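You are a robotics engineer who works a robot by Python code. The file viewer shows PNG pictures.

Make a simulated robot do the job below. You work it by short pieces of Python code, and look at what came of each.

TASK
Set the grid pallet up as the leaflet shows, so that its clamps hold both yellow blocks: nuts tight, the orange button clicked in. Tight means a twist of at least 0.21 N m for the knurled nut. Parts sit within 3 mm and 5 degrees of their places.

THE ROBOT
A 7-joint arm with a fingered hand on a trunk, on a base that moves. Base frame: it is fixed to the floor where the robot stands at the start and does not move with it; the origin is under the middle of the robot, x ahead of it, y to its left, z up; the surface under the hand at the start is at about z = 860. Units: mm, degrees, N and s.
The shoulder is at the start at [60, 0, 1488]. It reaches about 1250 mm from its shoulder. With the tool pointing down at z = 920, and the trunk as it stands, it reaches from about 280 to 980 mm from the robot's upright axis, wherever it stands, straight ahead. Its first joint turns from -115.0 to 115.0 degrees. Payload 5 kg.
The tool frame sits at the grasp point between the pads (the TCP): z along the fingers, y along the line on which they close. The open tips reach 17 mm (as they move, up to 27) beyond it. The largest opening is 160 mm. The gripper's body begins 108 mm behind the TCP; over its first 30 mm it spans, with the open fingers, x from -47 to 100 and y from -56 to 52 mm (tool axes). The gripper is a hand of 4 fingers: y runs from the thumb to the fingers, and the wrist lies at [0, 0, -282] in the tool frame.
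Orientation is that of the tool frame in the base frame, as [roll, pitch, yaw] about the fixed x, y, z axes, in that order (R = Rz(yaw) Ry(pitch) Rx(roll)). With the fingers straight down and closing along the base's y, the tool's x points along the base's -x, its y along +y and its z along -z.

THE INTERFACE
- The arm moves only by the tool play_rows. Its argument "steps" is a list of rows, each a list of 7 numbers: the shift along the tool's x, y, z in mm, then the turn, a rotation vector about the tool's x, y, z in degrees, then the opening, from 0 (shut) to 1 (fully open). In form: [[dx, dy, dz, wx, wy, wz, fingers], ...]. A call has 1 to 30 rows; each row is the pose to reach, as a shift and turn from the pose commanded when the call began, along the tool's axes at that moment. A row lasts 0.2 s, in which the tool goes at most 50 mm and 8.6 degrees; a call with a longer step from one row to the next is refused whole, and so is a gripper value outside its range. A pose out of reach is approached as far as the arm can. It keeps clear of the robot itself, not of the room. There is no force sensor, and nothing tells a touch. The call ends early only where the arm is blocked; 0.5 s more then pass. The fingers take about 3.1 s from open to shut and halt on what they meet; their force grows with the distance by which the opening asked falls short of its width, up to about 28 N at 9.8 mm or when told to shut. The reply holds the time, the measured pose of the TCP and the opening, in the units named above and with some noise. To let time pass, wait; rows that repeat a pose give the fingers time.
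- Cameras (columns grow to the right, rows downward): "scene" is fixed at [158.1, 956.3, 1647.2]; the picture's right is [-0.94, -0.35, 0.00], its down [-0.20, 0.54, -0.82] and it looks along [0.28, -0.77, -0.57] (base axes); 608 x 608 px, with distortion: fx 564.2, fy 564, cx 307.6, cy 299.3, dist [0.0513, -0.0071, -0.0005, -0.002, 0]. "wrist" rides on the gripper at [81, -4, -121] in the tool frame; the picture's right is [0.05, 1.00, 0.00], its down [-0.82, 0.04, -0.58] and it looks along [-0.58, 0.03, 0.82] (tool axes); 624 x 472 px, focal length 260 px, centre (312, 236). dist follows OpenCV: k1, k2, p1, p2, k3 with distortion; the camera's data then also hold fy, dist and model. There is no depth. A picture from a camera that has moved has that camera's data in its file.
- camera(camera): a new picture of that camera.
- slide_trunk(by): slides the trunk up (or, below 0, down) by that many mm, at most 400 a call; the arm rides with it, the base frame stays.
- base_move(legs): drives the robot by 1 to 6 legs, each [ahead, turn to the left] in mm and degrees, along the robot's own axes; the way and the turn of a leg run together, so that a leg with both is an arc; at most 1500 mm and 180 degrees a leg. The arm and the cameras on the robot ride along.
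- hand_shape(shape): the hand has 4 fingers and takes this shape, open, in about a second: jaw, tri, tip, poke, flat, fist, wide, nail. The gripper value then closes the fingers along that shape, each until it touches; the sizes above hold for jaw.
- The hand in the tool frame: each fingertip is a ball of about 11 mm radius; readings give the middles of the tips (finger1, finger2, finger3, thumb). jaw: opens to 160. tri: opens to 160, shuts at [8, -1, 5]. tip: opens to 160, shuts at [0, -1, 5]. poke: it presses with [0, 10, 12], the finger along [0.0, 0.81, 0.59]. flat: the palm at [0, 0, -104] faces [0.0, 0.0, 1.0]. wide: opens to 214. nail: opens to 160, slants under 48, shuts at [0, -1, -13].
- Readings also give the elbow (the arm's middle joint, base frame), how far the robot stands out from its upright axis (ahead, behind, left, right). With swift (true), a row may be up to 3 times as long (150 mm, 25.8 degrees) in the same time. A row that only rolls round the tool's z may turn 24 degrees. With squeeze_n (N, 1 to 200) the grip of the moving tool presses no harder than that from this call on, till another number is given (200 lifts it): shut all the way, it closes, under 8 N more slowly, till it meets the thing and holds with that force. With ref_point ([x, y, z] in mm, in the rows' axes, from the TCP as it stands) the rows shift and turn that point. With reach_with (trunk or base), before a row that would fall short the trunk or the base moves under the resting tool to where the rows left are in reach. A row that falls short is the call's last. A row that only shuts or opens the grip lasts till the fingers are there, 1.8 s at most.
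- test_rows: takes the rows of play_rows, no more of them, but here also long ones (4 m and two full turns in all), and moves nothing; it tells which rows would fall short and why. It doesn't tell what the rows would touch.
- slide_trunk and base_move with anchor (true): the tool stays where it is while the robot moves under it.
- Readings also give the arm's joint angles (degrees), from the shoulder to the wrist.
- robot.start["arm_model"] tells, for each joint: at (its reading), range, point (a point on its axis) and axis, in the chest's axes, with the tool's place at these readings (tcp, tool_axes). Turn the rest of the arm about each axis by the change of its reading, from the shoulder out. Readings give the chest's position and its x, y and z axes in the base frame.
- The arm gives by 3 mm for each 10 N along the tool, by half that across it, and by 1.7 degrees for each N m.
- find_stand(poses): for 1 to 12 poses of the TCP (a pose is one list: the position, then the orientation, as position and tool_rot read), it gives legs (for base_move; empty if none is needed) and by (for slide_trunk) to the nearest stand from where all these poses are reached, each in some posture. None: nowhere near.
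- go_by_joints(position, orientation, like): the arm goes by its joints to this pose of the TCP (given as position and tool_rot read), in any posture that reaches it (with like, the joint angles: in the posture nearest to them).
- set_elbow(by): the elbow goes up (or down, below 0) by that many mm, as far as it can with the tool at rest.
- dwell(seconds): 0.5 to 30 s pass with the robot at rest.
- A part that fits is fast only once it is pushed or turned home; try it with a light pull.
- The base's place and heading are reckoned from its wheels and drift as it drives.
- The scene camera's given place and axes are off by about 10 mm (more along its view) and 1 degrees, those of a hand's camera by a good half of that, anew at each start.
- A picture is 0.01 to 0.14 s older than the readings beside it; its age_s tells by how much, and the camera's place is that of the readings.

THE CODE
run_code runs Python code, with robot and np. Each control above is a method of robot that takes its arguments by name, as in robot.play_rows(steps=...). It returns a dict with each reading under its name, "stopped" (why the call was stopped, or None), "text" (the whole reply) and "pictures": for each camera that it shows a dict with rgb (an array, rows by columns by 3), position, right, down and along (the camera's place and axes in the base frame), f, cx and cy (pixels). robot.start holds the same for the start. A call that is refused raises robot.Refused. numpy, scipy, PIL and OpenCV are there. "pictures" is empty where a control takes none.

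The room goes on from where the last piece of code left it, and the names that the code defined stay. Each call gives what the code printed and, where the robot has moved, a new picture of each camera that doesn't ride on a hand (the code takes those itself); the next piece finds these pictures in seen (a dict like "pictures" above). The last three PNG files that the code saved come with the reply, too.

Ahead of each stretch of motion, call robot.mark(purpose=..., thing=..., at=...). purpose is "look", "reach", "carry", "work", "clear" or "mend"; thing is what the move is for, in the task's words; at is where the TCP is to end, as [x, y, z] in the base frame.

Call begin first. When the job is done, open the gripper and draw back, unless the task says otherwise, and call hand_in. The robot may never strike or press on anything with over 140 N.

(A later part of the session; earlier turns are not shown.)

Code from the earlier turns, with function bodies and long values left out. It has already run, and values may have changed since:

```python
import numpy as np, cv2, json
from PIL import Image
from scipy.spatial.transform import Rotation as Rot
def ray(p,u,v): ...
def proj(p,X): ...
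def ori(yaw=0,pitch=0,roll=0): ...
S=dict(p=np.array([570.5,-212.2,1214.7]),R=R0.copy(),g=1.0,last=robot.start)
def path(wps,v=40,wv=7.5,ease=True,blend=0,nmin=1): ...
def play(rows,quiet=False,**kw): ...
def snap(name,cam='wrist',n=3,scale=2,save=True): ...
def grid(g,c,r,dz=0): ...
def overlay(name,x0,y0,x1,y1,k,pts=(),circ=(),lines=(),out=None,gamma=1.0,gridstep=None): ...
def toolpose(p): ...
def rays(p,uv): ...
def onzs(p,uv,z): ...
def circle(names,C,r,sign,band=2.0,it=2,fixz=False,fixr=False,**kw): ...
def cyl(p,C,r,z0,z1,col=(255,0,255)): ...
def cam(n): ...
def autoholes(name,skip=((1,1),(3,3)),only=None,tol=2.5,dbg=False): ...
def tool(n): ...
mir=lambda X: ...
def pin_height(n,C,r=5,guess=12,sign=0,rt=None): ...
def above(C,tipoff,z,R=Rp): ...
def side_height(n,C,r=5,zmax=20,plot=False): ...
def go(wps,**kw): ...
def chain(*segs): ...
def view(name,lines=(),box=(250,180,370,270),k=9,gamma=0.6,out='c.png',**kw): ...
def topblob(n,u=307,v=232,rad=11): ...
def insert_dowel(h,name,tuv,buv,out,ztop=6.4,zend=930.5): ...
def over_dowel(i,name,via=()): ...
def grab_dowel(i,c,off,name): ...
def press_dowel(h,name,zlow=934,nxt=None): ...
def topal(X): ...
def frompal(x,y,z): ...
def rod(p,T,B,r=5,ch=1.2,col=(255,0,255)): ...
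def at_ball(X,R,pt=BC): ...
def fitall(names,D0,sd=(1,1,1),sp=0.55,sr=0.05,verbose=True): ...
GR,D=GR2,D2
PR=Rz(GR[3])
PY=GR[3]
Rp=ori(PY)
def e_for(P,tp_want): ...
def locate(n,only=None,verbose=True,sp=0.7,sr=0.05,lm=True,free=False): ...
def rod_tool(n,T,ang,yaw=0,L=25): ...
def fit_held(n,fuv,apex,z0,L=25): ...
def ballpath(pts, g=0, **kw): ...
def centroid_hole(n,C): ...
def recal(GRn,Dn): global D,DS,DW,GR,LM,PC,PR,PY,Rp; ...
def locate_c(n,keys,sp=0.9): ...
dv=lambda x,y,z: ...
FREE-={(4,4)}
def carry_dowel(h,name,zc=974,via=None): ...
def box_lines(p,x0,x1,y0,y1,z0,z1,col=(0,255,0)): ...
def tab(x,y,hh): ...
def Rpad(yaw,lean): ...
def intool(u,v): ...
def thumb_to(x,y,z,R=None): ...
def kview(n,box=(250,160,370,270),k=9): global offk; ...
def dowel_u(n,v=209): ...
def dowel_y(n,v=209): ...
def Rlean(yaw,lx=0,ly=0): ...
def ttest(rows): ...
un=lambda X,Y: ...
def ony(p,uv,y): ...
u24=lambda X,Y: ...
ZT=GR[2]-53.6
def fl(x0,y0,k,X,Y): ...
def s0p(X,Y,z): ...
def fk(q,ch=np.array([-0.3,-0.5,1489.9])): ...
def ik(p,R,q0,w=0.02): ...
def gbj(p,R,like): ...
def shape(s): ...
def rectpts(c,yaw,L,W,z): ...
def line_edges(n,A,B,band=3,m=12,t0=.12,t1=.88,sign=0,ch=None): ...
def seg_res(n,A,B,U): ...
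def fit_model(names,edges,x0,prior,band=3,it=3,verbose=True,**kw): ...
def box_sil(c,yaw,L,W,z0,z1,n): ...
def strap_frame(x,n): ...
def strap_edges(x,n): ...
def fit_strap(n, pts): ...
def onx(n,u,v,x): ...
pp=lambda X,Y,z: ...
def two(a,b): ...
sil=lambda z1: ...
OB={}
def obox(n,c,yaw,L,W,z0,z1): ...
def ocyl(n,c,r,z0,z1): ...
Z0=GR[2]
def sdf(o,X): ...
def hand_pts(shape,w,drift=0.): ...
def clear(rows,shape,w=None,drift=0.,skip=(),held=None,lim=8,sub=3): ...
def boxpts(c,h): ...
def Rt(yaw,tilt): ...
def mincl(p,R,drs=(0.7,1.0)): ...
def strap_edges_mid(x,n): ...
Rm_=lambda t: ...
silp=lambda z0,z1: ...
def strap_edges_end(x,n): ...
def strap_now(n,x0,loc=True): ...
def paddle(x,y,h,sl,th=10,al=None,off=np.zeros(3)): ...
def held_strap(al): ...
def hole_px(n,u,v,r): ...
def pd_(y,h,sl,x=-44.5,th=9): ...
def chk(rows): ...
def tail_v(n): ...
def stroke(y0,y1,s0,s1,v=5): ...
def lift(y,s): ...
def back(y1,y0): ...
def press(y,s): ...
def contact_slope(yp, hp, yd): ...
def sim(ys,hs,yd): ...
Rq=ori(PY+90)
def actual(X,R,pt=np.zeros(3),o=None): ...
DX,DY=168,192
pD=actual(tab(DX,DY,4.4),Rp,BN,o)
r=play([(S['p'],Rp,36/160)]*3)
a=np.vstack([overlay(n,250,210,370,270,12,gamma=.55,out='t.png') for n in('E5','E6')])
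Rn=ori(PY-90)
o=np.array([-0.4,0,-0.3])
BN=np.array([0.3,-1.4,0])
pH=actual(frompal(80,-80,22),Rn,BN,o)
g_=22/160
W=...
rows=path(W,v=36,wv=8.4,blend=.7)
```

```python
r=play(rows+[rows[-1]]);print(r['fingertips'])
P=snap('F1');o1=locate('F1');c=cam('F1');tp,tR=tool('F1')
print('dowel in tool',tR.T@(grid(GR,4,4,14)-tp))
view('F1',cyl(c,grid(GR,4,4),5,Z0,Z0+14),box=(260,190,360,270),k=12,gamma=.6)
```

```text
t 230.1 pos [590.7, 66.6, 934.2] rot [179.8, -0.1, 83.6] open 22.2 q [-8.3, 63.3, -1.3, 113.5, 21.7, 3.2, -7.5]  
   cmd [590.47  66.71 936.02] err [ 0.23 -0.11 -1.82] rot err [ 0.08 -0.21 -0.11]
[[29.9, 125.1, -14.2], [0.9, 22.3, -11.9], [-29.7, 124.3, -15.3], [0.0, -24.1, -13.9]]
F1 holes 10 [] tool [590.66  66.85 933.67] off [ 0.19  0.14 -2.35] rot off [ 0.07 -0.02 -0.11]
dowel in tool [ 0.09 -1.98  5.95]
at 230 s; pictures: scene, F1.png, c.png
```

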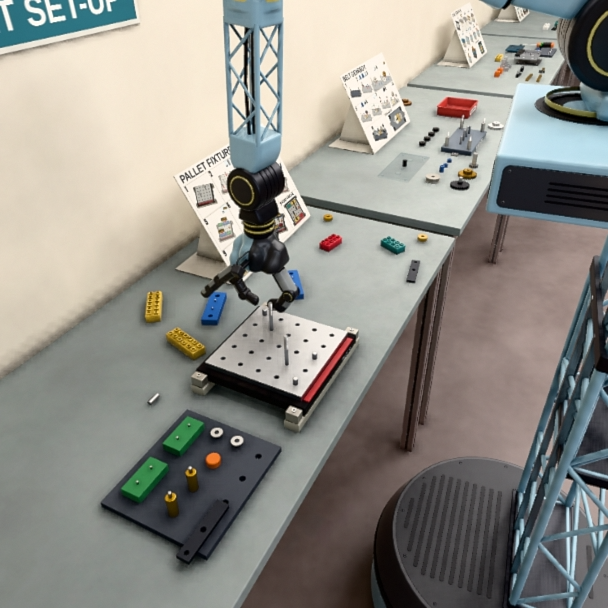

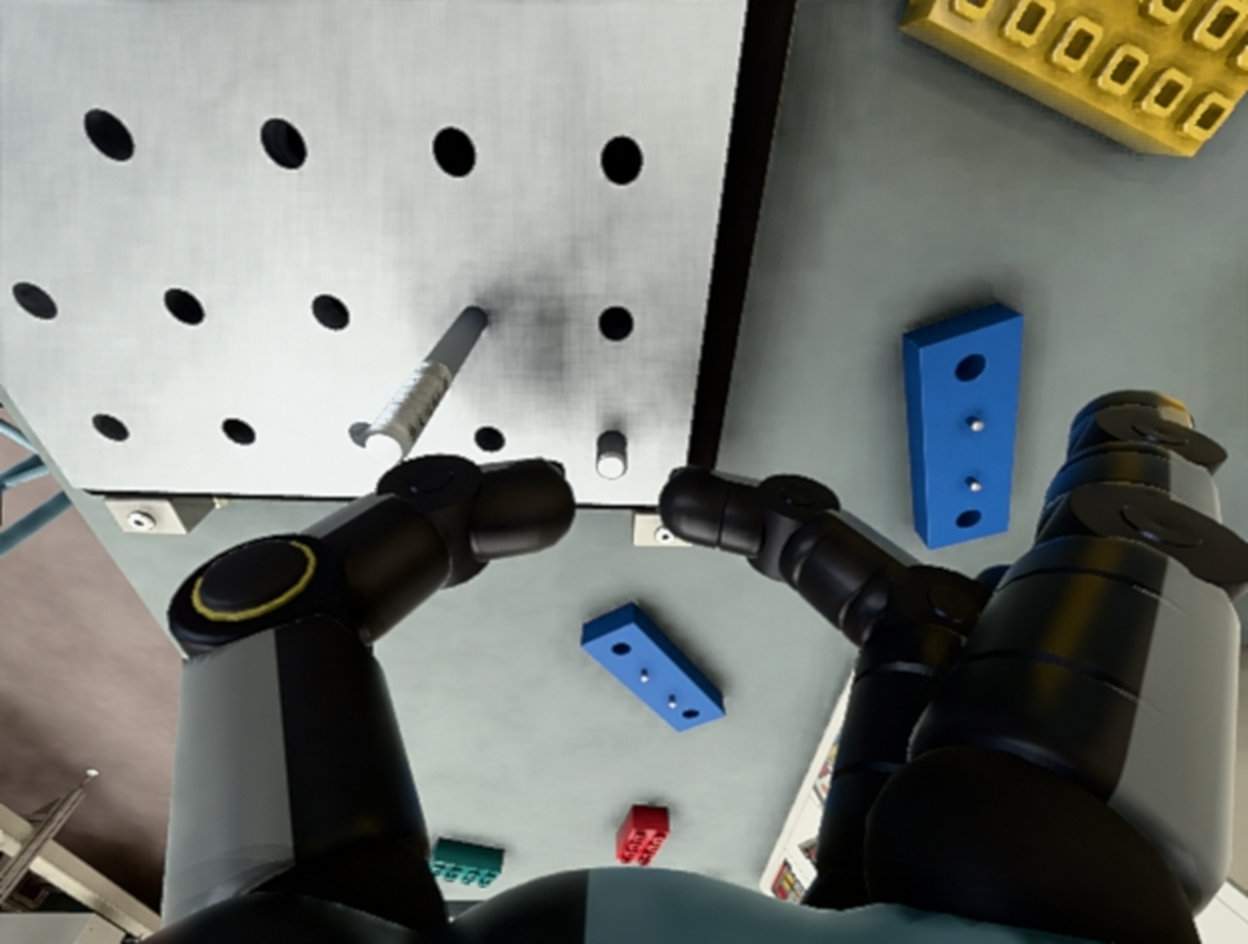

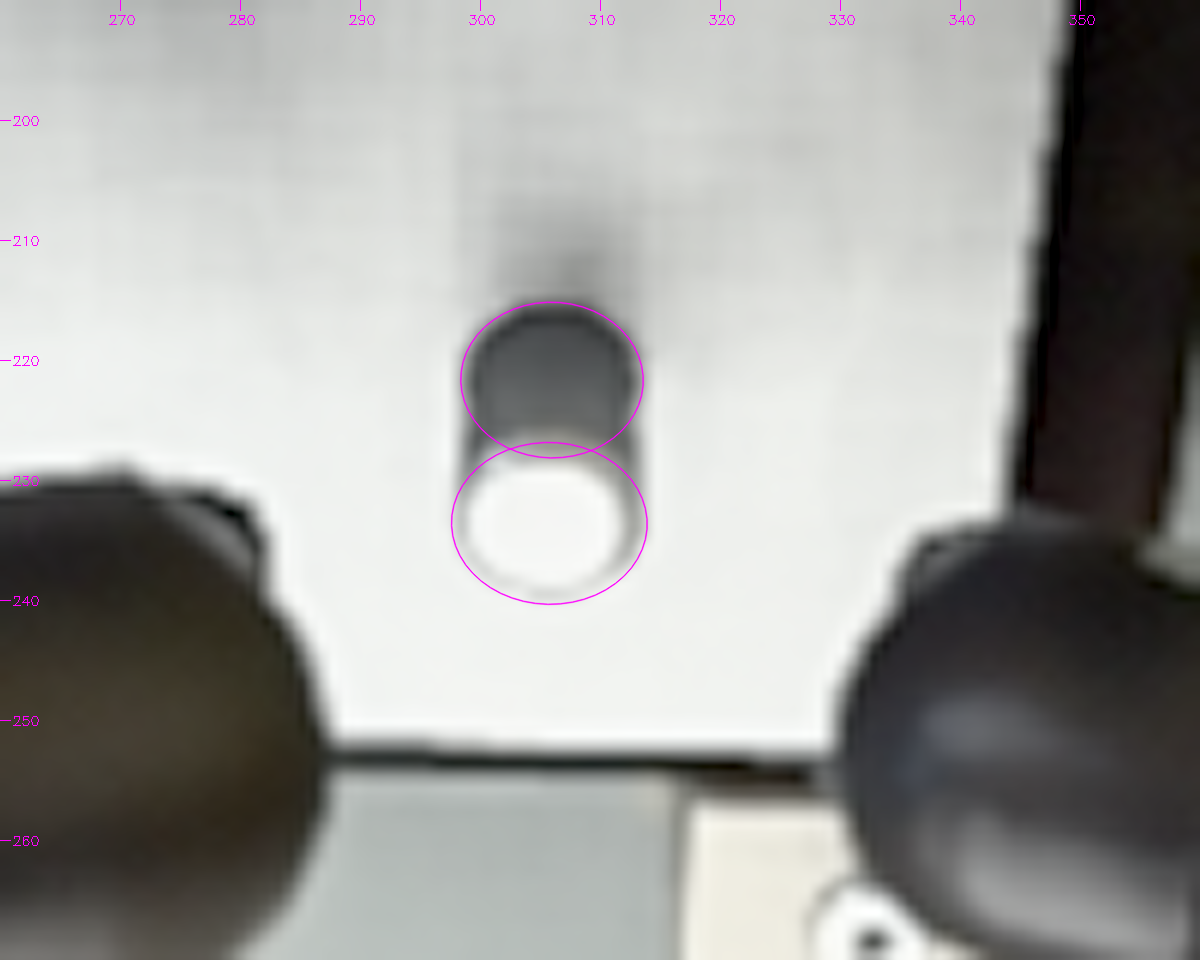

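```python
pG=actual(frompal(80,-80,8.8),Rn,[0.1,-1.1,0],o1)
r=play([(pG+[0,0,5],Rn,g_),(pG+[0,0,1],Rn,g_),(pG,Rn,g_),(pG,Rn,g_)],quiet=True)
snap('F2',save=False);o2=locate('F2')
pG2=actual(frompal(80,-80,8.8),Rn,[0.1,-1.1,0],o2);print(pG2-pG)
if np.linalg.norm(pG2-pG)>0.5: pG=pG2
r=play([(pG,Rn,g_)]*(np.linalg.norm(pG-S['p'])>0.1)+[(pG,Rn,0)]*5,squeeze_n=8);print(r['fingertips'])
snap('F3',save=False);locate('F3')
r=play([(pG+[0,0,z],Rn,0) for z in(1.5,4,6,6)]);print(r['fingertips'])
snap('F4',save=False);locate('F4')
a=np.hstack([overlay(n,280,205,335,265,10,gamma=.6,out='t.png') for n in('F2','F3','F4')]);Image.fromarray(a).save('t.png')
```

```text
F2 holes 9 [] tool [589.37  66.   922.72] off [-0.23 -0.81 -2.15] rot off [ 0.05  0.12 -0.09]
[ 0.42  0.94 -0.2 ]
Traceback (most recent call last):
  File "code136", line 6, in <module>
    r=play([(pG,Rn,g_)]*(np.linalg.norm(pG-S['p'])>0.1)+[(pG,Rn,0)]*5,squeeze_n=8);print(r['fingertips'])
           ~~~~~~~~~~~~^^~~~~~~~~~~~~~~~~~~~~~~~~~~~~~~
TypeError: can't multiply sequence by non-int of type 'numpy.bool'
at 231 s; pictures: scene
```

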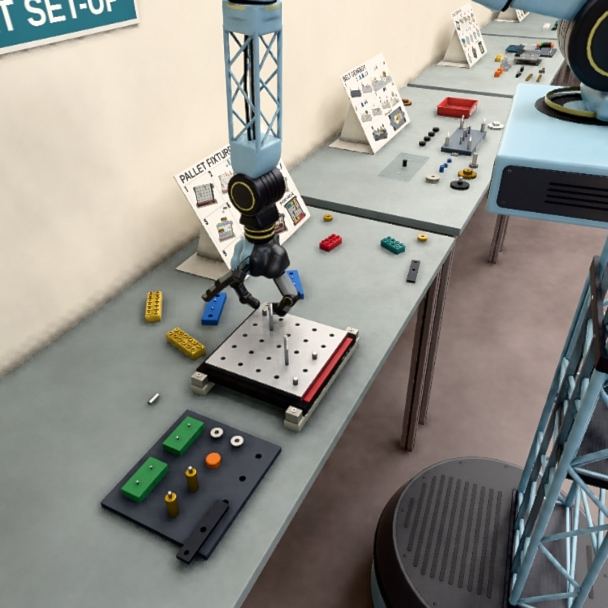

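```python
r=play([(pG,Rn,g_)]+[(pG,Rn,0)]*5,squeeze_n=8);print(r['fingertips'])
snap('F3',save=False);locate('F3')
r=play([(pG+[0,0,z],Rn,0) for z in(1.5,4,6,6)]);print(r['fingertips'])
snap('F4',save=False);locate('F4')
a=np.hstack([overlay(n,280,205,335,265,10,gamma=.6,out='t.png') for n in('F2','F3','F4')]);Image.fromarray(a).save('t.png')
```

```text
t 233.5 pos [589.8, 67.9, 923.4] rot [180.0, -0.1, 83.6] open 0.8 q [-8.2, 64.5, -1.0, 112.8, 21.6, 2.8, -7.5]  
   cmd [590.02  67.75 924.67] err [-0.22  0.15 -1.27] rot err [ 0.1  -0.01 -0.11]
[[29.7, 102.7, 1.2], [-1.1, 10.0, -10.6], [-30.1, 102.3, 0.7], [-0.5, -14.9, -13.5]]
F3 holes 9 [] tool [589.97  67.56 923.26] off [-0.05 -0.19 -1.41] rot off [ 0.04  0.11 -0.08]
t 234.4 pos [590.8, 67.2, 930.1] rot [-180.0, -0.1, 83.7] open 0.8 q [-8.3, 63.8, -1.2, 113.3, 21.6, 3.1, -7.5]  
   cmd [590.02  67.75 930.67] err [ 0.78 -0.55 -0.57] rot err [ 0.1  -0.01 -0.01]
[[30.0, 94.2, 4.3], [-1.1, 10.0, -10.6], [-30.0, 95.1, 5.7], [0.2, -15.9, -12.4]]
F4 holes 9 [] tool [590.07  67.75 930.01] off [ 0.05 -0.   -0.66] rot off [ 0.06  0.04 -0.1 ]
at 234 s; pictures: scene, t.png
```

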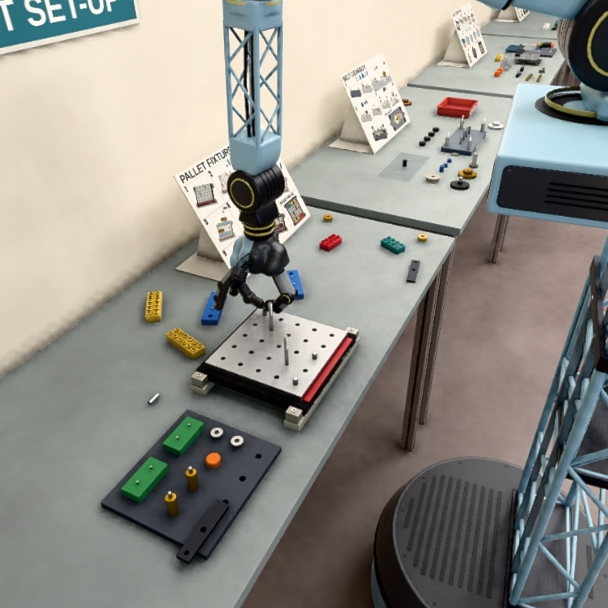

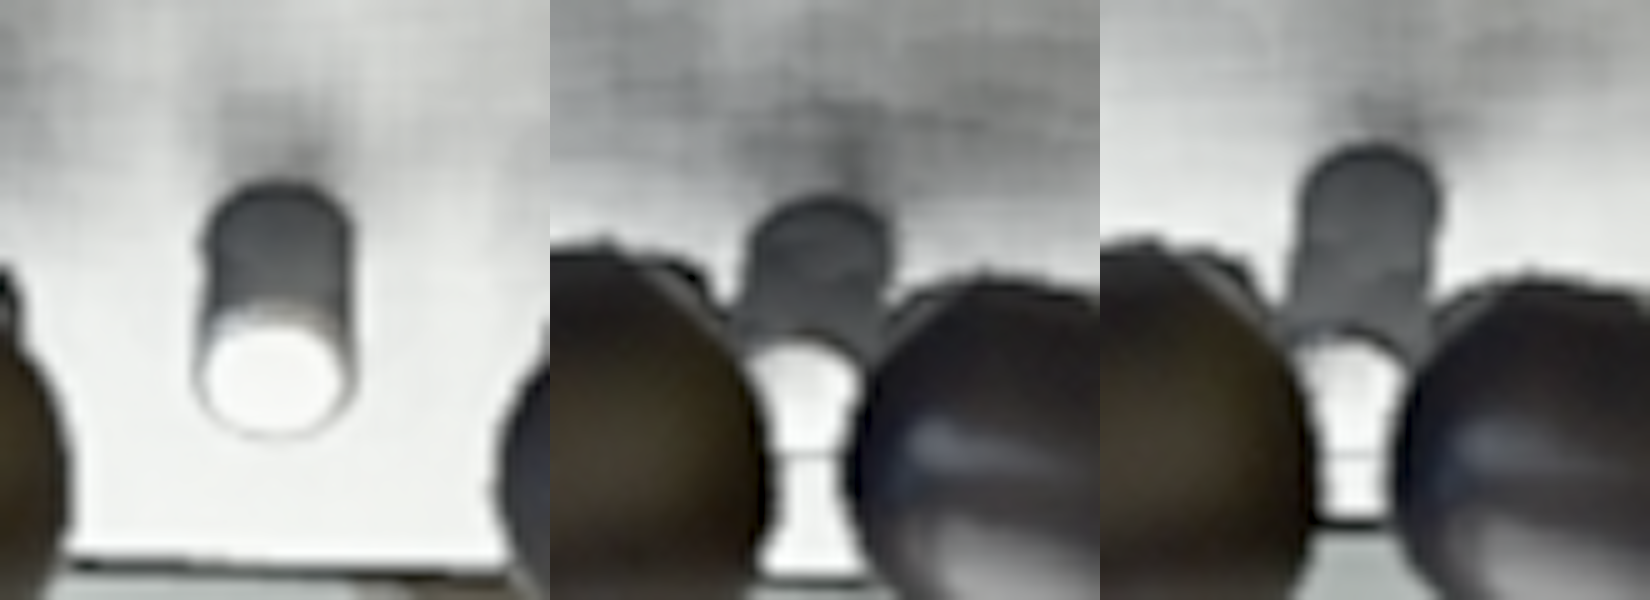

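```python
robot.mark(purpose='carry',thing='dowel',at=list(map(float,frompal(80,0,15))))
del OB['dowel44']
o=np.array([0,0,-0.9]);BD=np.array([0,-2.6,0])
heldD=np.array([[a,-2.6+b,z] for a in(-5,5) for b in(-5,5) for z in(-4,8,22)])
pT=actual(frompal(80,0,25.5),Rn,BD,o)
rows=[(pG+[0,0,z]+dv(.5,0,0),Rn,0) for z in(10,16)]
sv=S['p'].copy();S['p']=rows[-1][0]
rows+=path([(actual(frompal(92,-78,45),Rn,BD,o),Rn,0),(actual(frompal(102,-62,66),Rn,BD,o),Rn,0),(actual(frompal(102,-18,66),Rn,BD,o),Rn,0),(actual(frompal(88,0,44),Rn,BD,o),Rn,0),(pT,Rn,0)],v=20,blend=.7);S['p']=sv
clear(rows[2:],'nail',w=1,drift=1.1,held=heldD,lim=12)
r=play(rows+[rows[-1]]);print(r['fingertips'])
FREE=[k for k in FREE if k!=(4,4)]+[(4,4)] if isinstance(FREE,list) else FREE|{(4,4)}
P=snap('F5',n=5,save=False);o5=locate('F5',only=[k for k in FREE if k!=(2,4)]);c=cam('F5');tp,tR=tool('F5')
ring=lambda C,r_:proj(c,[C+[r_*np.cos(a),r_*np.sin(a),0] for a in np.linspace(0,2*np.pi,40)])
view('F5',[ring(grid(GR,2,4),5.2)],box=(280,200,335,260),k=22,gamma=.6)
```

```text
clear: plate-held 4.4@8
t 237.0 pos [600.4, 146.5, 938.5] rot [-180.0, -0.1, 83.7] open 0.3 q [-17.9, 63.4, -3.1, 110.3, 24.3, 6.8, -1.3]  
   cmd [600.07 146.39 940.12] err [ 0.33  0.11 -1.62] rot err [ 0.1  -0.01 -0.01]
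[[30.0, 94.2, 4.3], [-1.1, 10.0, -10.6], [-30.0, 95.1, 5.7], [0.2, -15.9, -12.4]]
F5 holes 12 [] tool [600.05 147.02 937.82] off [-0.01  0.62 -2.3 ] rot off [-0.    0.06 -0.12]
at 237 s; pictures: scene, c.png
```

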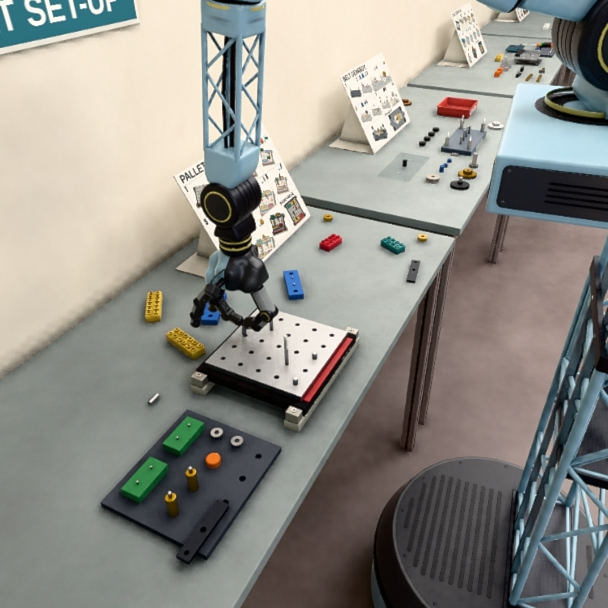

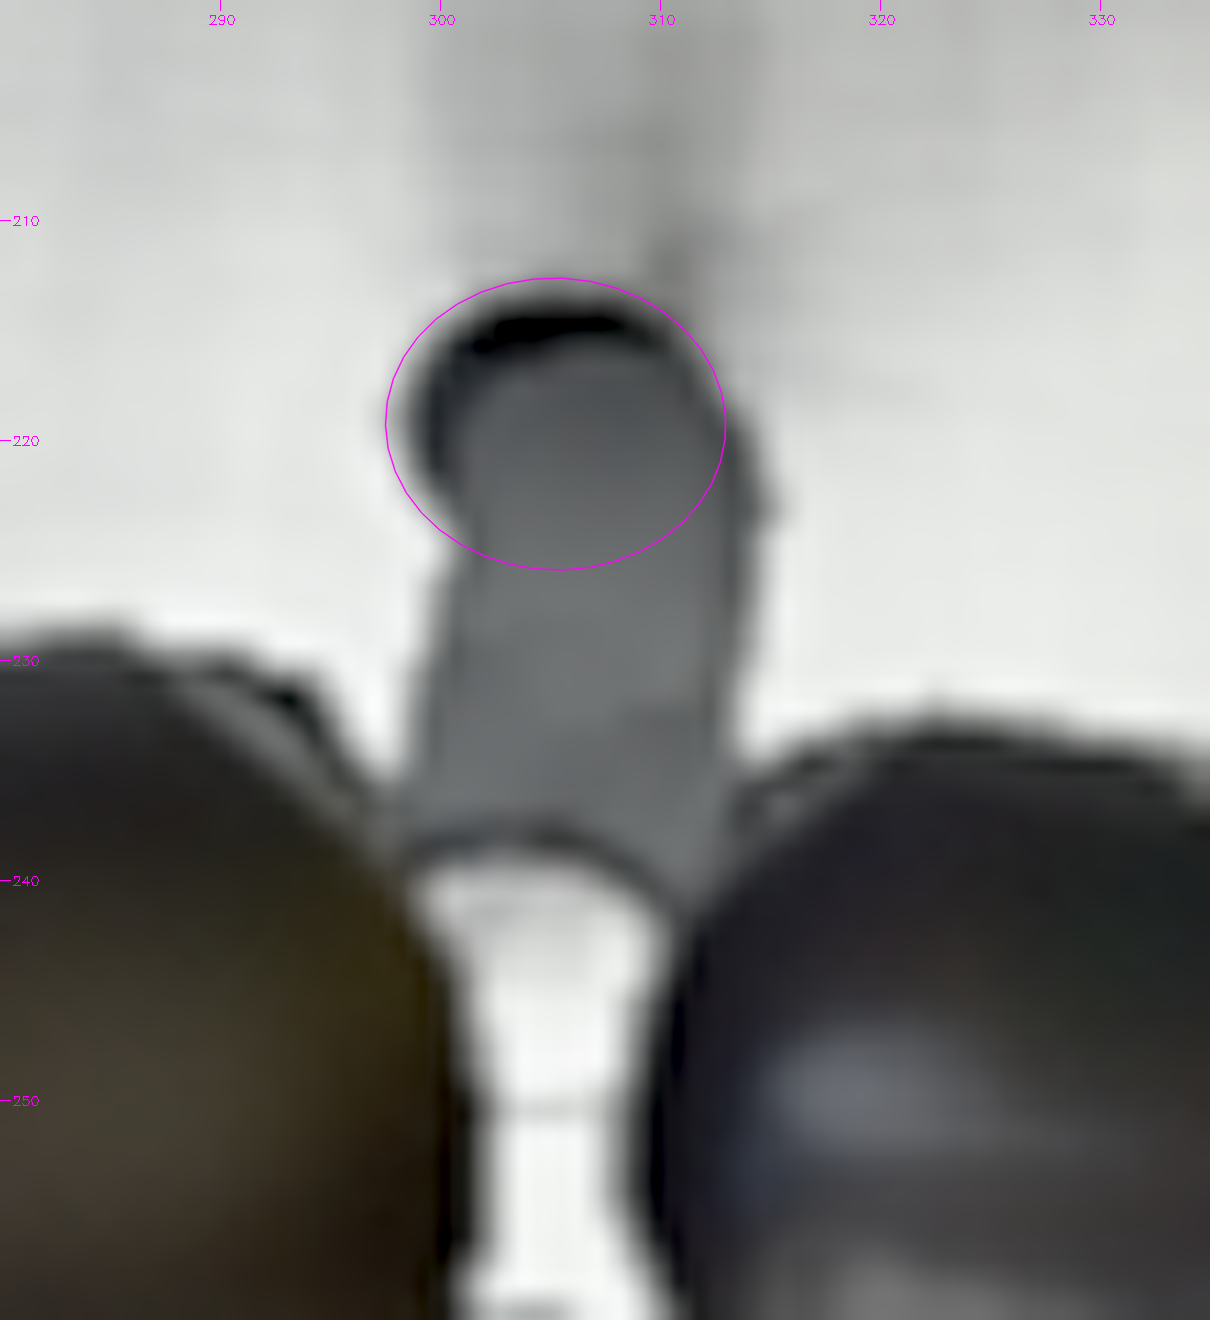

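```python
def onzt(n,u,v,z):
    tp,tR=tool(n);o_,d=ray(cam(n),u,v);o_=tR.T@(o_-tp);d=tR.T@d;return o_+d*(z-o_[2])/d[2]
T_=onzt('F5',303.9,244.6,-4.5);B_=onzt('F5',307.6,221.3,20);print(T_,B_)
ax=(B_-T_)/np.linalg.norm(B_-T_);print('lean',np.degrees(ax[:2]));Bt=T_+ax*25.7
print('tip',topal(tp+tR@Bt))
view('F5',rod(c,tp+tR@T_,tp+tR@Bt),box=(280,200,335,260),k=18,gamma=.6)
```

```text
[-0.47 -2.94 -4.5 ] [ 0.45 -0.94 20.  ]
lean [2.16 4.67]
tip [81.65  1.11  3.01]
at 237 s; pictures: c.png
```

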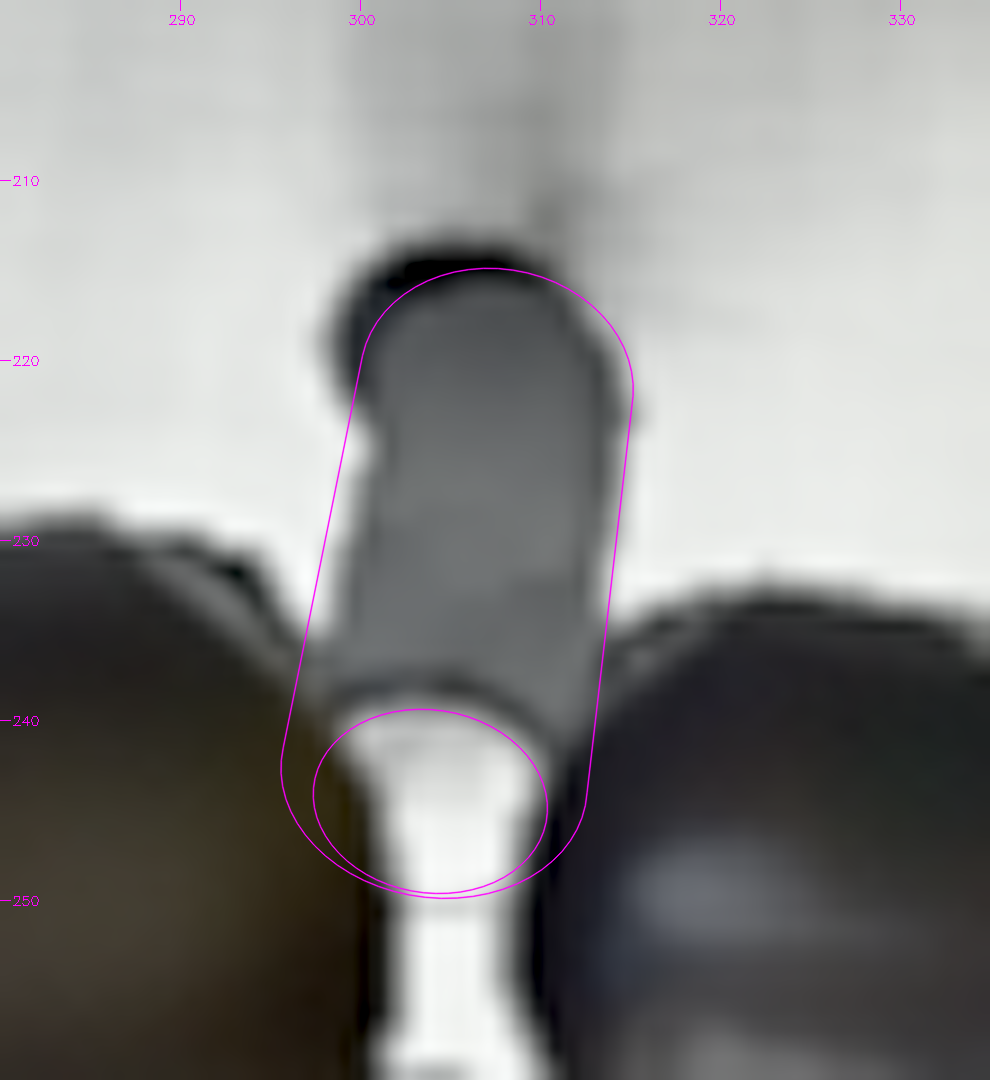

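```python
Bt2=Bt+[-0.35,0,0]
Rn2=Rn@Rot.from_rotvec([4.0,-1.0,0],degrees=True).as_matrix();print(Rn2@ax)
pI=actual(frompal(80,0,2.0),Rn2,Bt2,o5)
r=play([((pI+S['p'])/2,Rn@Rot.from_rotvec([2,-.5,0],degrees=True).as_matrix(),0),(pI,Rn2,0),(pI,Rn2,0)],quiet=True)
P=snap('F6',n=5,save=False);o6=locate('F6',only=[k for k in FREE if k!=(2,4)]);c=cam('F6');tp,tR=tool('F6')
print('tip',topal(tp+tR@Bt2))
view('F6',[ring(grid(GR,2,4),5.2)],box=(280,200,335,260),k=16,gamma=.6)
```

```text
[ 0.01  0.02 -1.  ]
F6 holes 14 [] tool [600.26 146.83 938.34] off [ 0.44  0.81 -0.66] rot off [-0.06  0.08 -0.01]
tip [80.4   0.21  3.64]
at 238 s; pictures: scene, c.png
```

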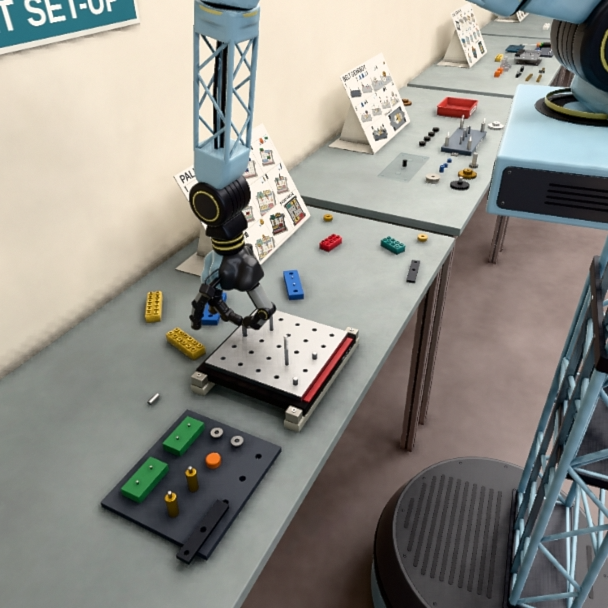

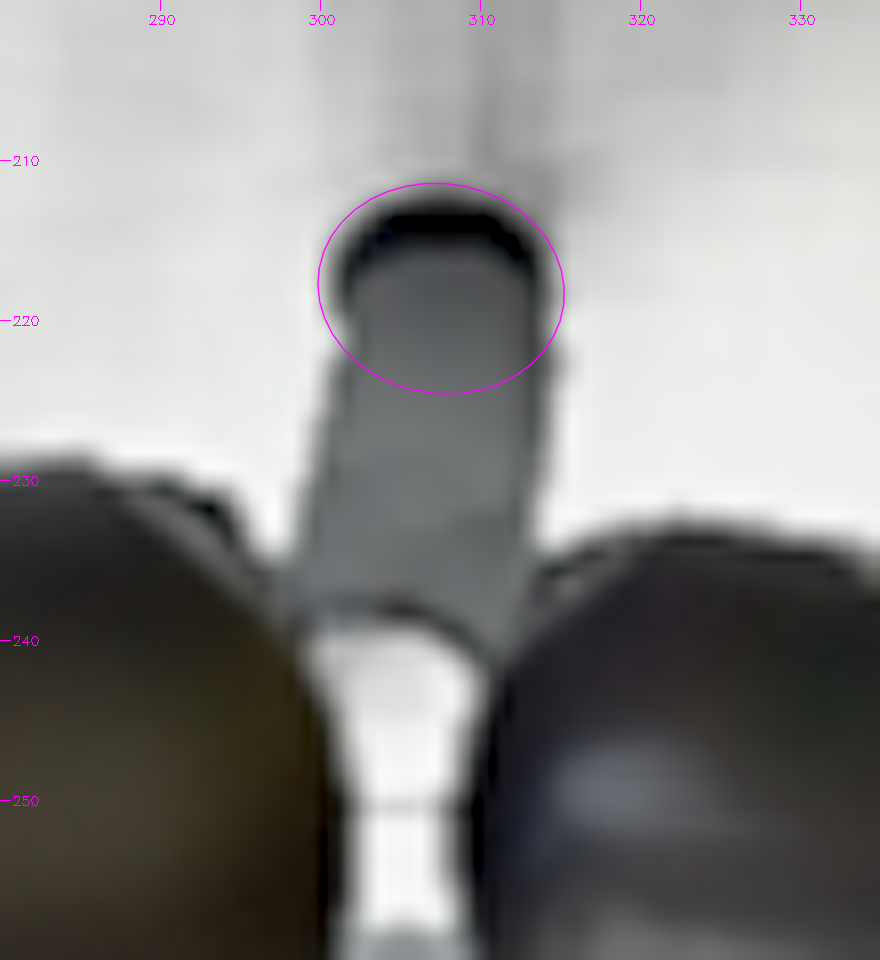

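```python
pI=pI+dv(-0.3,-0.1,0)
r=play([(pI+[0,0,-z],Rn2,0) for z in(1.5,3,4.5,6,7.5,7.5)])
P=snap('F7',save=False);locate('F7',only=[k for k in FREE if k!=(2,4)]);c=cam('F7');tp,tR=tool('F7');print('tip',topal(tp+tR@Bt2))
view('F7',[ring(grid(GR,2,4),5.2)],box=(280,200,335,260),k=12,gamma=.6)
```

```text
t 239.5 pos [600.9, 146.6, 932.4] rot [-176.2, 1.0, 83.7] open 1.7 q [-20.2, 64.7, -6.2, 107.0, 27.0, 13.9, -2.9]  
   cmd [599.51 145.96 931.5 ] err [1.39 0.64 0.9 ] rot err [-0.02 -0.2  -0.04]
F7 holes 13 [] tool [601.39 146.5  932.2 ] off [1.88 0.55 0.7 ] rot off [-0.07  0.02 -0.03]
tip [81.59  0.01 -2.5 ]
at 240 s; pictures: scene, c.png
```

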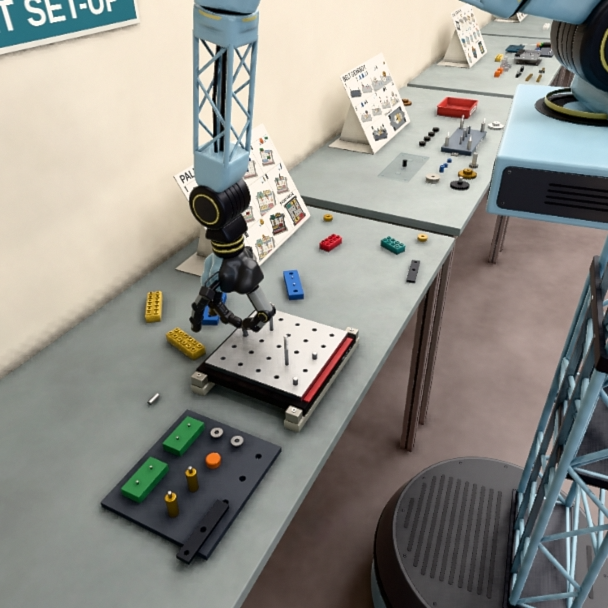

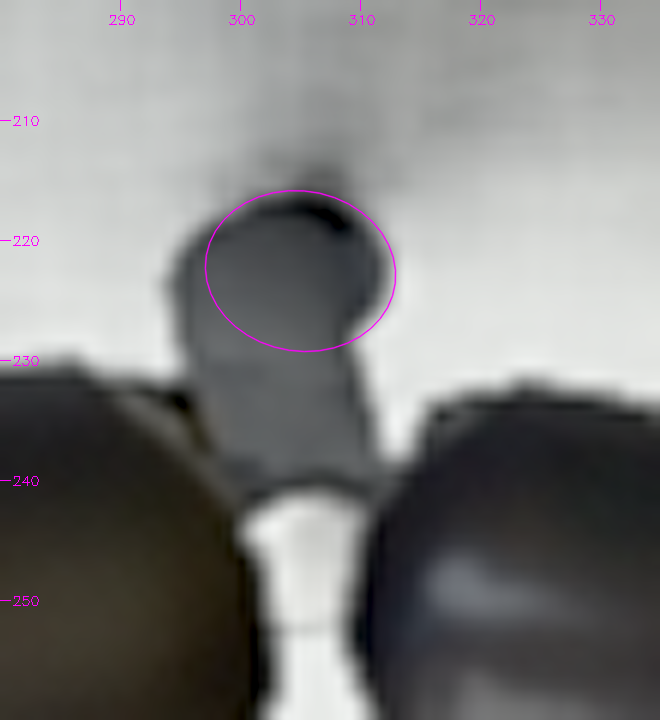

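```python
robot.mark(purpose='mend',thing='dowel',at=list(map(float,frompal(80,0,12))))
r=play([(pI+[0,0,-z],Rn2,0) for z in(5.5,3.5,3,3)]);print(r['fingertips'])
P=snap('F8',n=5,save=False);o8=locate('F8',only=[k for k in FREE if k!=(2,4)]);c=cam('F8');tp,tR=tool('F8')
view('F8',[ring(grid(GR,2,4),5.2)],box=(280,200,335,260),k=20,gamma=.6)
```

```text
t 240.4 pos [599.4, 144.8, 935.1] rot [-176.1, 0.9, 83.7] open 0.2 q [-20.1, 64.4, -6.2, 107.3, 26.9, 13.9, -2.9]  
   cmd [599.51 145.96 936.  ] err [-0.11 -1.16 -0.9 ] rot err [ 0.09 -0.11 -0.04]
[[30.0, 94.2, 4.3], [-1.1, 10.0, -10.6], [-30.0, 95.1, 5.7], [-0.6, -15.0, -14.1]]
F8 holes 14 [] tool [600.18 145.23 935.09] off [ 0.67 -0.72 -0.91] rot off [-0.09  0.05 -0.03]
at 240 s; pictures: scene, c.png
```

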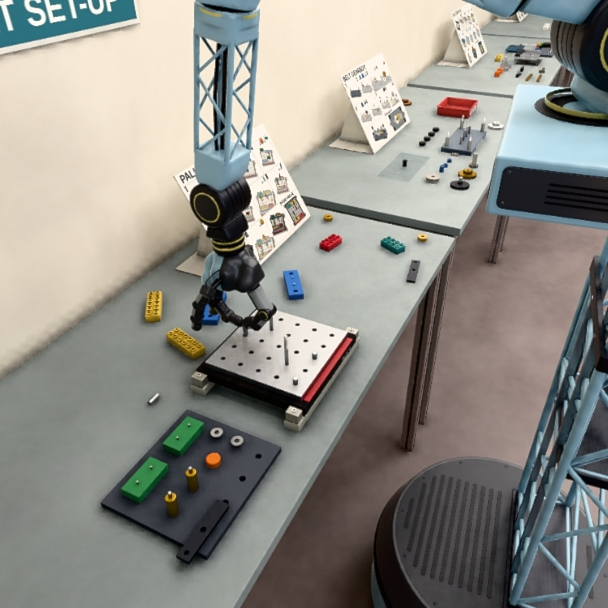

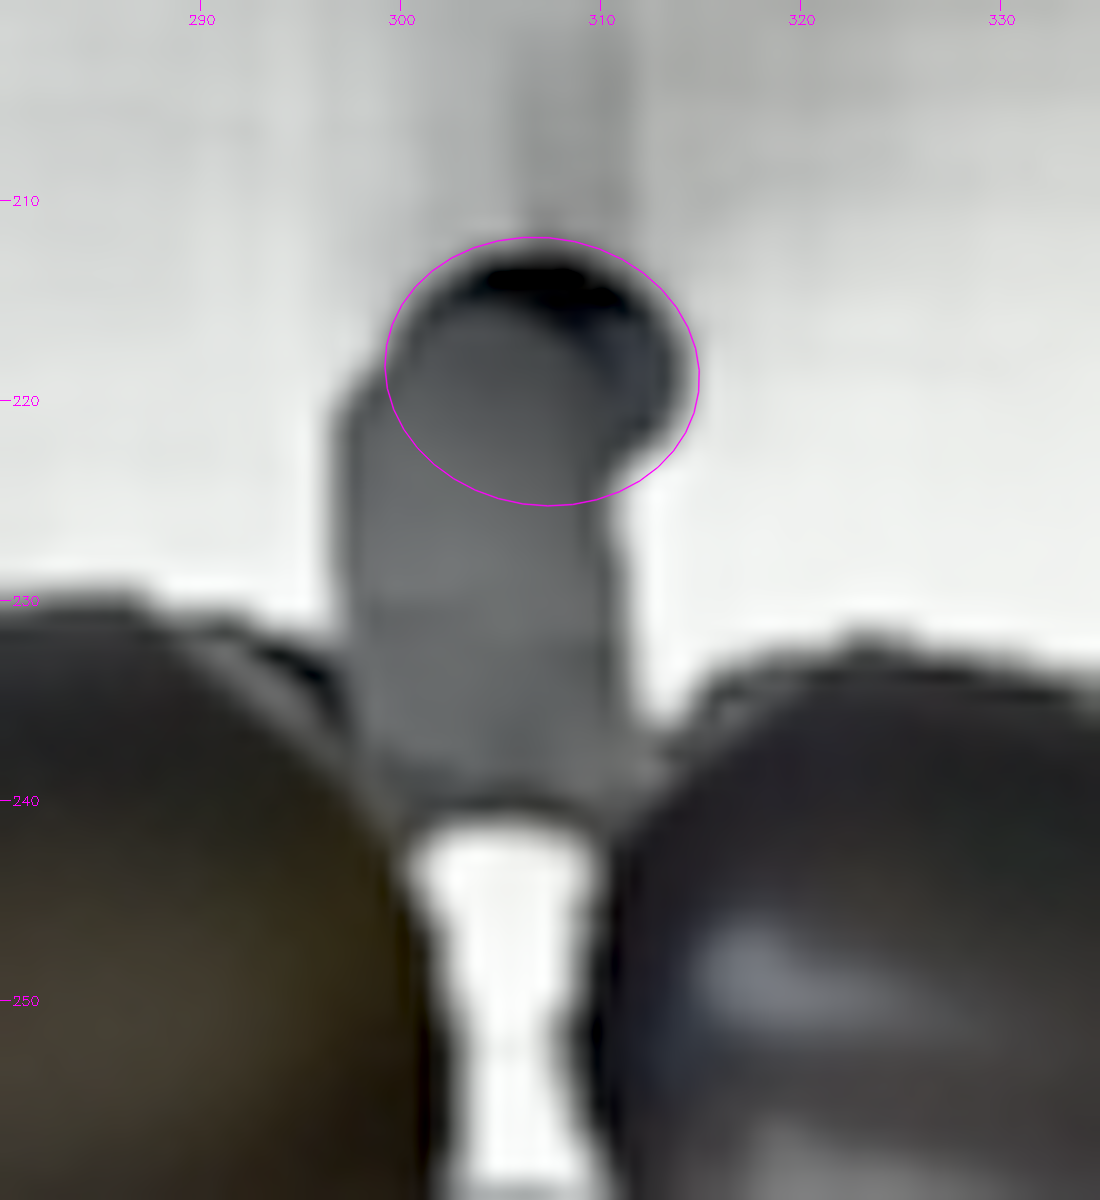

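```python
for zt in(-6.4,-5.4):
    T_=onzt('F8',305.3,246.6,zt);B_=onzt('F8',303.2,221.7,zt+24.5)
    ax=(B_-T_)/np.linalg.norm(B_-T_);Bt=T_+ax*25.7
    print(T_,B_,'lean tool',np.degrees(ax[:2]),'world',np.degrees((PR.T@tR@ax)[:2]),'tip',topal(tp+tR@Bt))
a=np.hstack([overlay(n,288,205,322,258,14,gamma=.6,out='t.png') for n in('F6','F7','F8')]);Image.fromarray(a).save('t.png')
for n in('F6','F7','F8'): print(n,proj(cam(n),grid(GR,2,4)))
```

```text
[-0.45 -2.12 -6.4 ] [ 1.22 -3.83 18.1 ] lean tool [ 3.87 -3.98] world [-7.99  2.79] tip [77.59 -0.21  2.49]
[-1.2  -2.11 -5.4 ] [ 0.6  -3.83 19.1 ] lean tool [ 4.2  -4.01] world [-8.02  3.12] tip [77.52 -0.84  1.52]
F6 [[307.56 218.16]]
F7 [[305.03 222.71]]
F8 [[307.1 218.7]]
at 240 s; pictures: t.png
```

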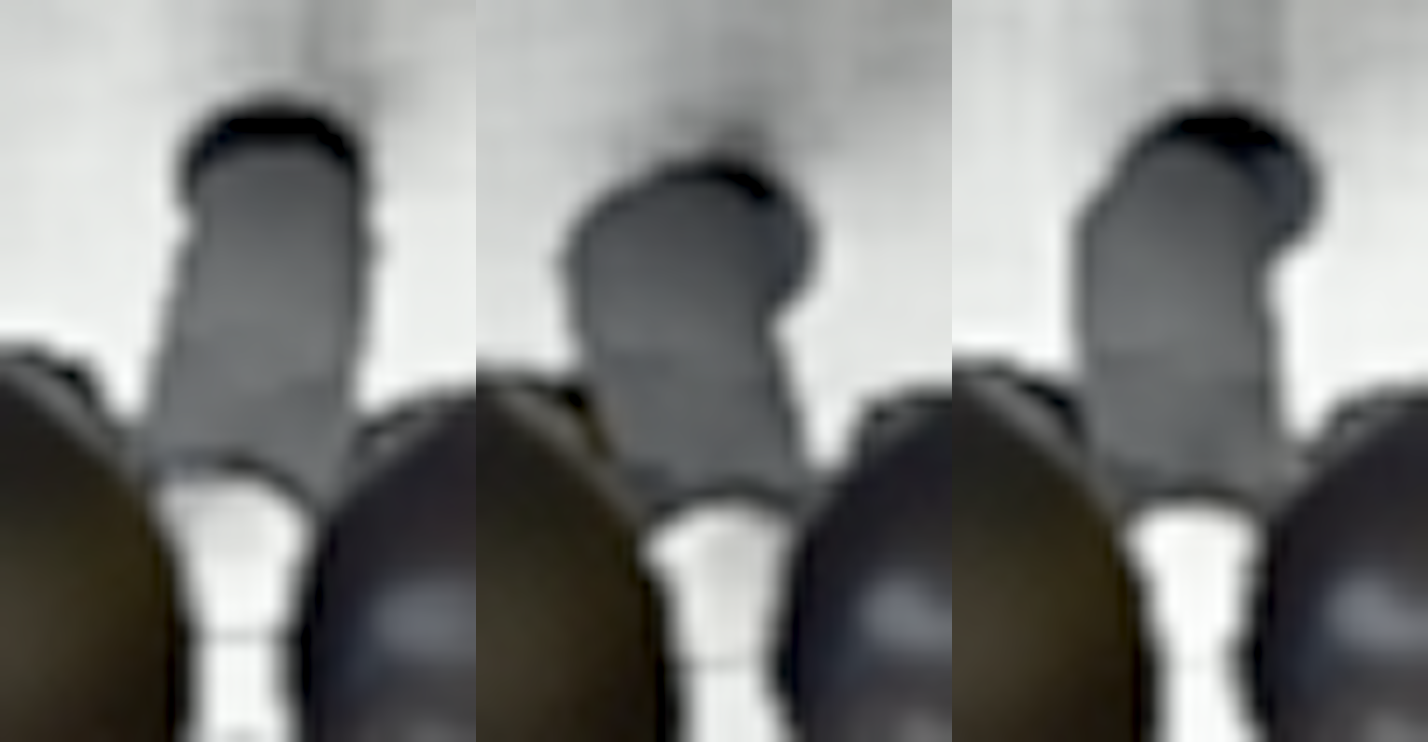

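```python
pJ=S['p'].copy()
r=play([(pJ+dv(*d),Rn2,0) for d in[(.6,.3,-1.0),(1.0,.5,-1.9),(1.6,.5,-2.4),(2.3,.5,-2.8),(3.0,.5,-3.2),(3.3,.5,-3.8),(3.3,.5,-4.2)]])
P=snap('F9',n=5,save=False);o9=locate('F9',only=[k for k in FREE if k!=(2,4)]);c=cam('F9');tp,tR=tool('F9');print('tip if rigid',topal(tp+tR@(Bt+[.3,0,-.5])))
view('F9',[ring(grid(GR,2,4),5.2)],box=(280,200,335,260),k=14,gamma=.6)
```

```text
t 241.9 pos [603.2, 145.9, 931.1] rot [-176.1, 0.9, 83.7] open 0.2 q [-20.1, 64.9, -6.3, 106.6, 26.8, 14.2, -2.8]  
   cmd [602.85 146.09 931.8 ] err [ 0.35 -0.19 -0.7 ] rot err [ 0.09 -0.11 -0.04]
F9 holes 13 [] tool [603.37 145.72 931.5 ] off [ 0.52 -0.37 -0.3 ] rot off [-0.07  0.09 -0.03]
tip if rigid [80.66  0.31 -1.58]
at 242 s; pictures: scene, c.png
```

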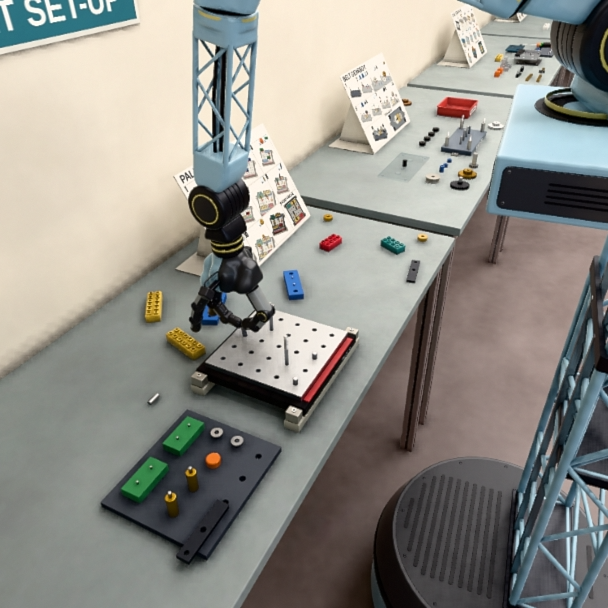

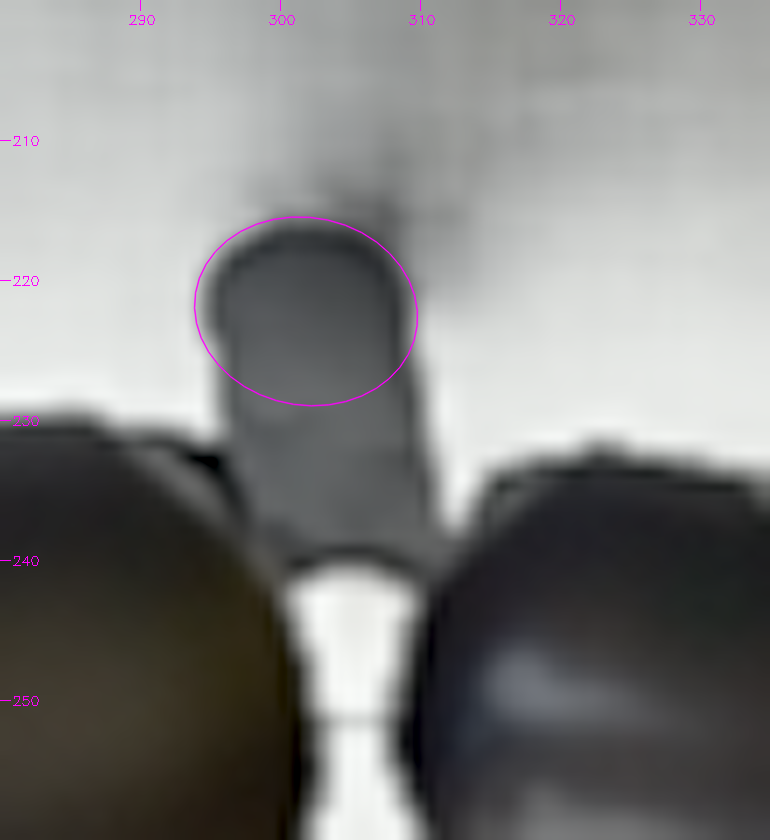

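```python
NP=np.array([-0.3,-2.3,0.]);cur=topal(tp+tR@NP);print(cur)
rows=[]
for t,dz in[(.25,.6),(.5,1.3),(.75,2.2),(1,3.3),(1,5),(1,7),(1,8.5),(1,8.5)]:
    R=Rn@Rot.from_rotvec([4-5*t,-1+t,0],degrees=True).as_matrix()
    rows.append((actual(frompal(cur[0]+(80.2-cur[0])*t,cur[1]*(1-t),cur[2]-dz),R,NP,np.array([.3,-.1,-.6])),R,0))
r=play(rows)
P=snap('F10',n=4,save=False);locate('F10',only=[k for k in FREE if k!=(2,4)]);c=cam('F10');tp,tR=tool('F10');print(topal(tp+tR@NP))
view('F10',[ring(grid(GR,2,4),5.2)],box=(280,200,335,260),k=12,gamma=.6)
```

```text
[83.66 -0.6  17.95]
t 243.8 pos [600.7, 148.1, 923.3] rot [179.2, -0.1, 83.8] open 0.3 q [-17.8, 64.9, -2.7, 109.9, 27.2, 5.0, -4.2]  
   cmd [599.7  146.8  923.81] err [ 1.    1.3  -0.51] rot err [0.12 0.19 0.09]
F10 holes 12 [] tool [599.99 147.46 922.73] off [ 0.29  0.66 -1.08] rot off [ 0.09  0.26 -0.06]
[80.11  0.75  8.98]
at 244 s; pictures: scene, c.png
```

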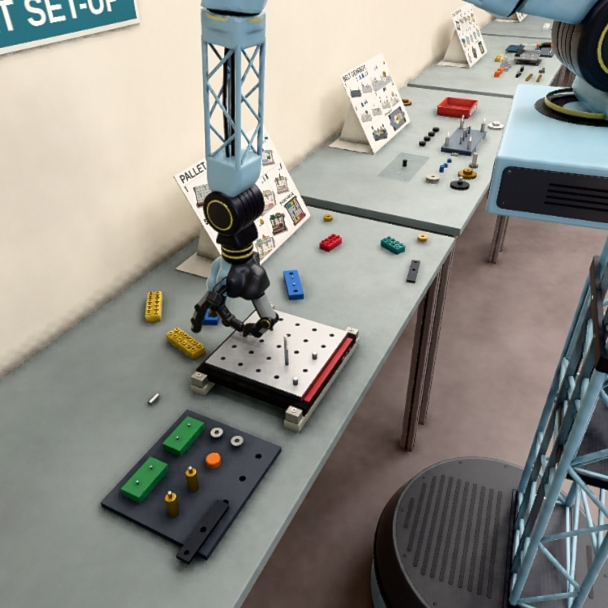

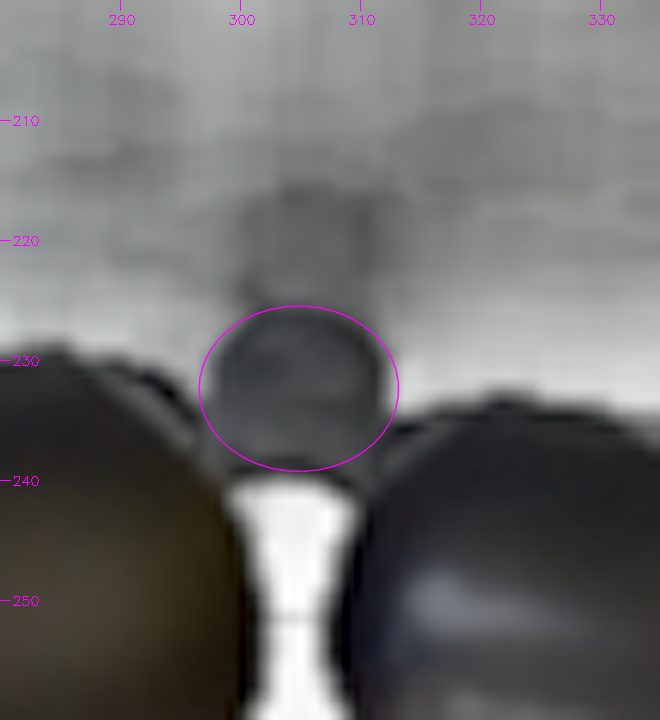

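```python
robot.mark(purpose='clear',thing='dowel',at=list(map(float,frompal(82,5,40))))
r=play([(S['p'],S['R'],21/160)],quiet=True)
ocyl('dowel24',grid(GR,2,4),5,Z0,Z0+14);FREE=[k for k in FREE if k!=(2,4)]
robot.mark(purpose='reach',thing='dowel',at=list(map(float,tab(168,197,0))))
o=np.array([0.2,0,-1.0]);g_=21/160
rows=path([(S['p']+[0,0,22],Rn,g_),(actual(frompal(120,70,36),Rn,BN,o),Rn,g_),(actual(frompal(165,180,-5),Rn,BN,o),Rn,g_),(actual(tab(168,197,17),Rn,BN,o),Rn,g_)],v=32,blend=.7)
clear(rows,'nail',lim=10)
r=play(rows+[rows[-1]]);print(r['fingertips'])
P=snap('G1',n=4);P['e']=e_for(P,(toolpose(P)[0]+P['cp']+o)/2);c=cam('G1');tp,tR=tool('G1')
view('G1',rod(c,tab(168,178,5),tab(168,204,5)),box=(270,190,350,270),k=14,gamma=.6)
```

```text
clear: dowel4-f2nail 8.1@9, dowel4-thnail 9.0@9
t 247.9 pos [707.6, 332.6, 876.8] rot [179.9, 0.2, 83.7] open 21.3 q [-35.9, 77.7, -13.1, 78.5, 28.5, 27.0, 13.6]  
   cmd [707.71 332.39 878.12] err [-0.11  0.21 -1.32] rot err [-0.21 -0.08 -0.01]
[[29.9, 124.8, -14.7], [0.1, 20.4, -12.5], [-29.4, 125.2, -14.2], [-0.4, -24.4, -13.9]]
at 248 s; pictures: scene, G1.png, c.png
```

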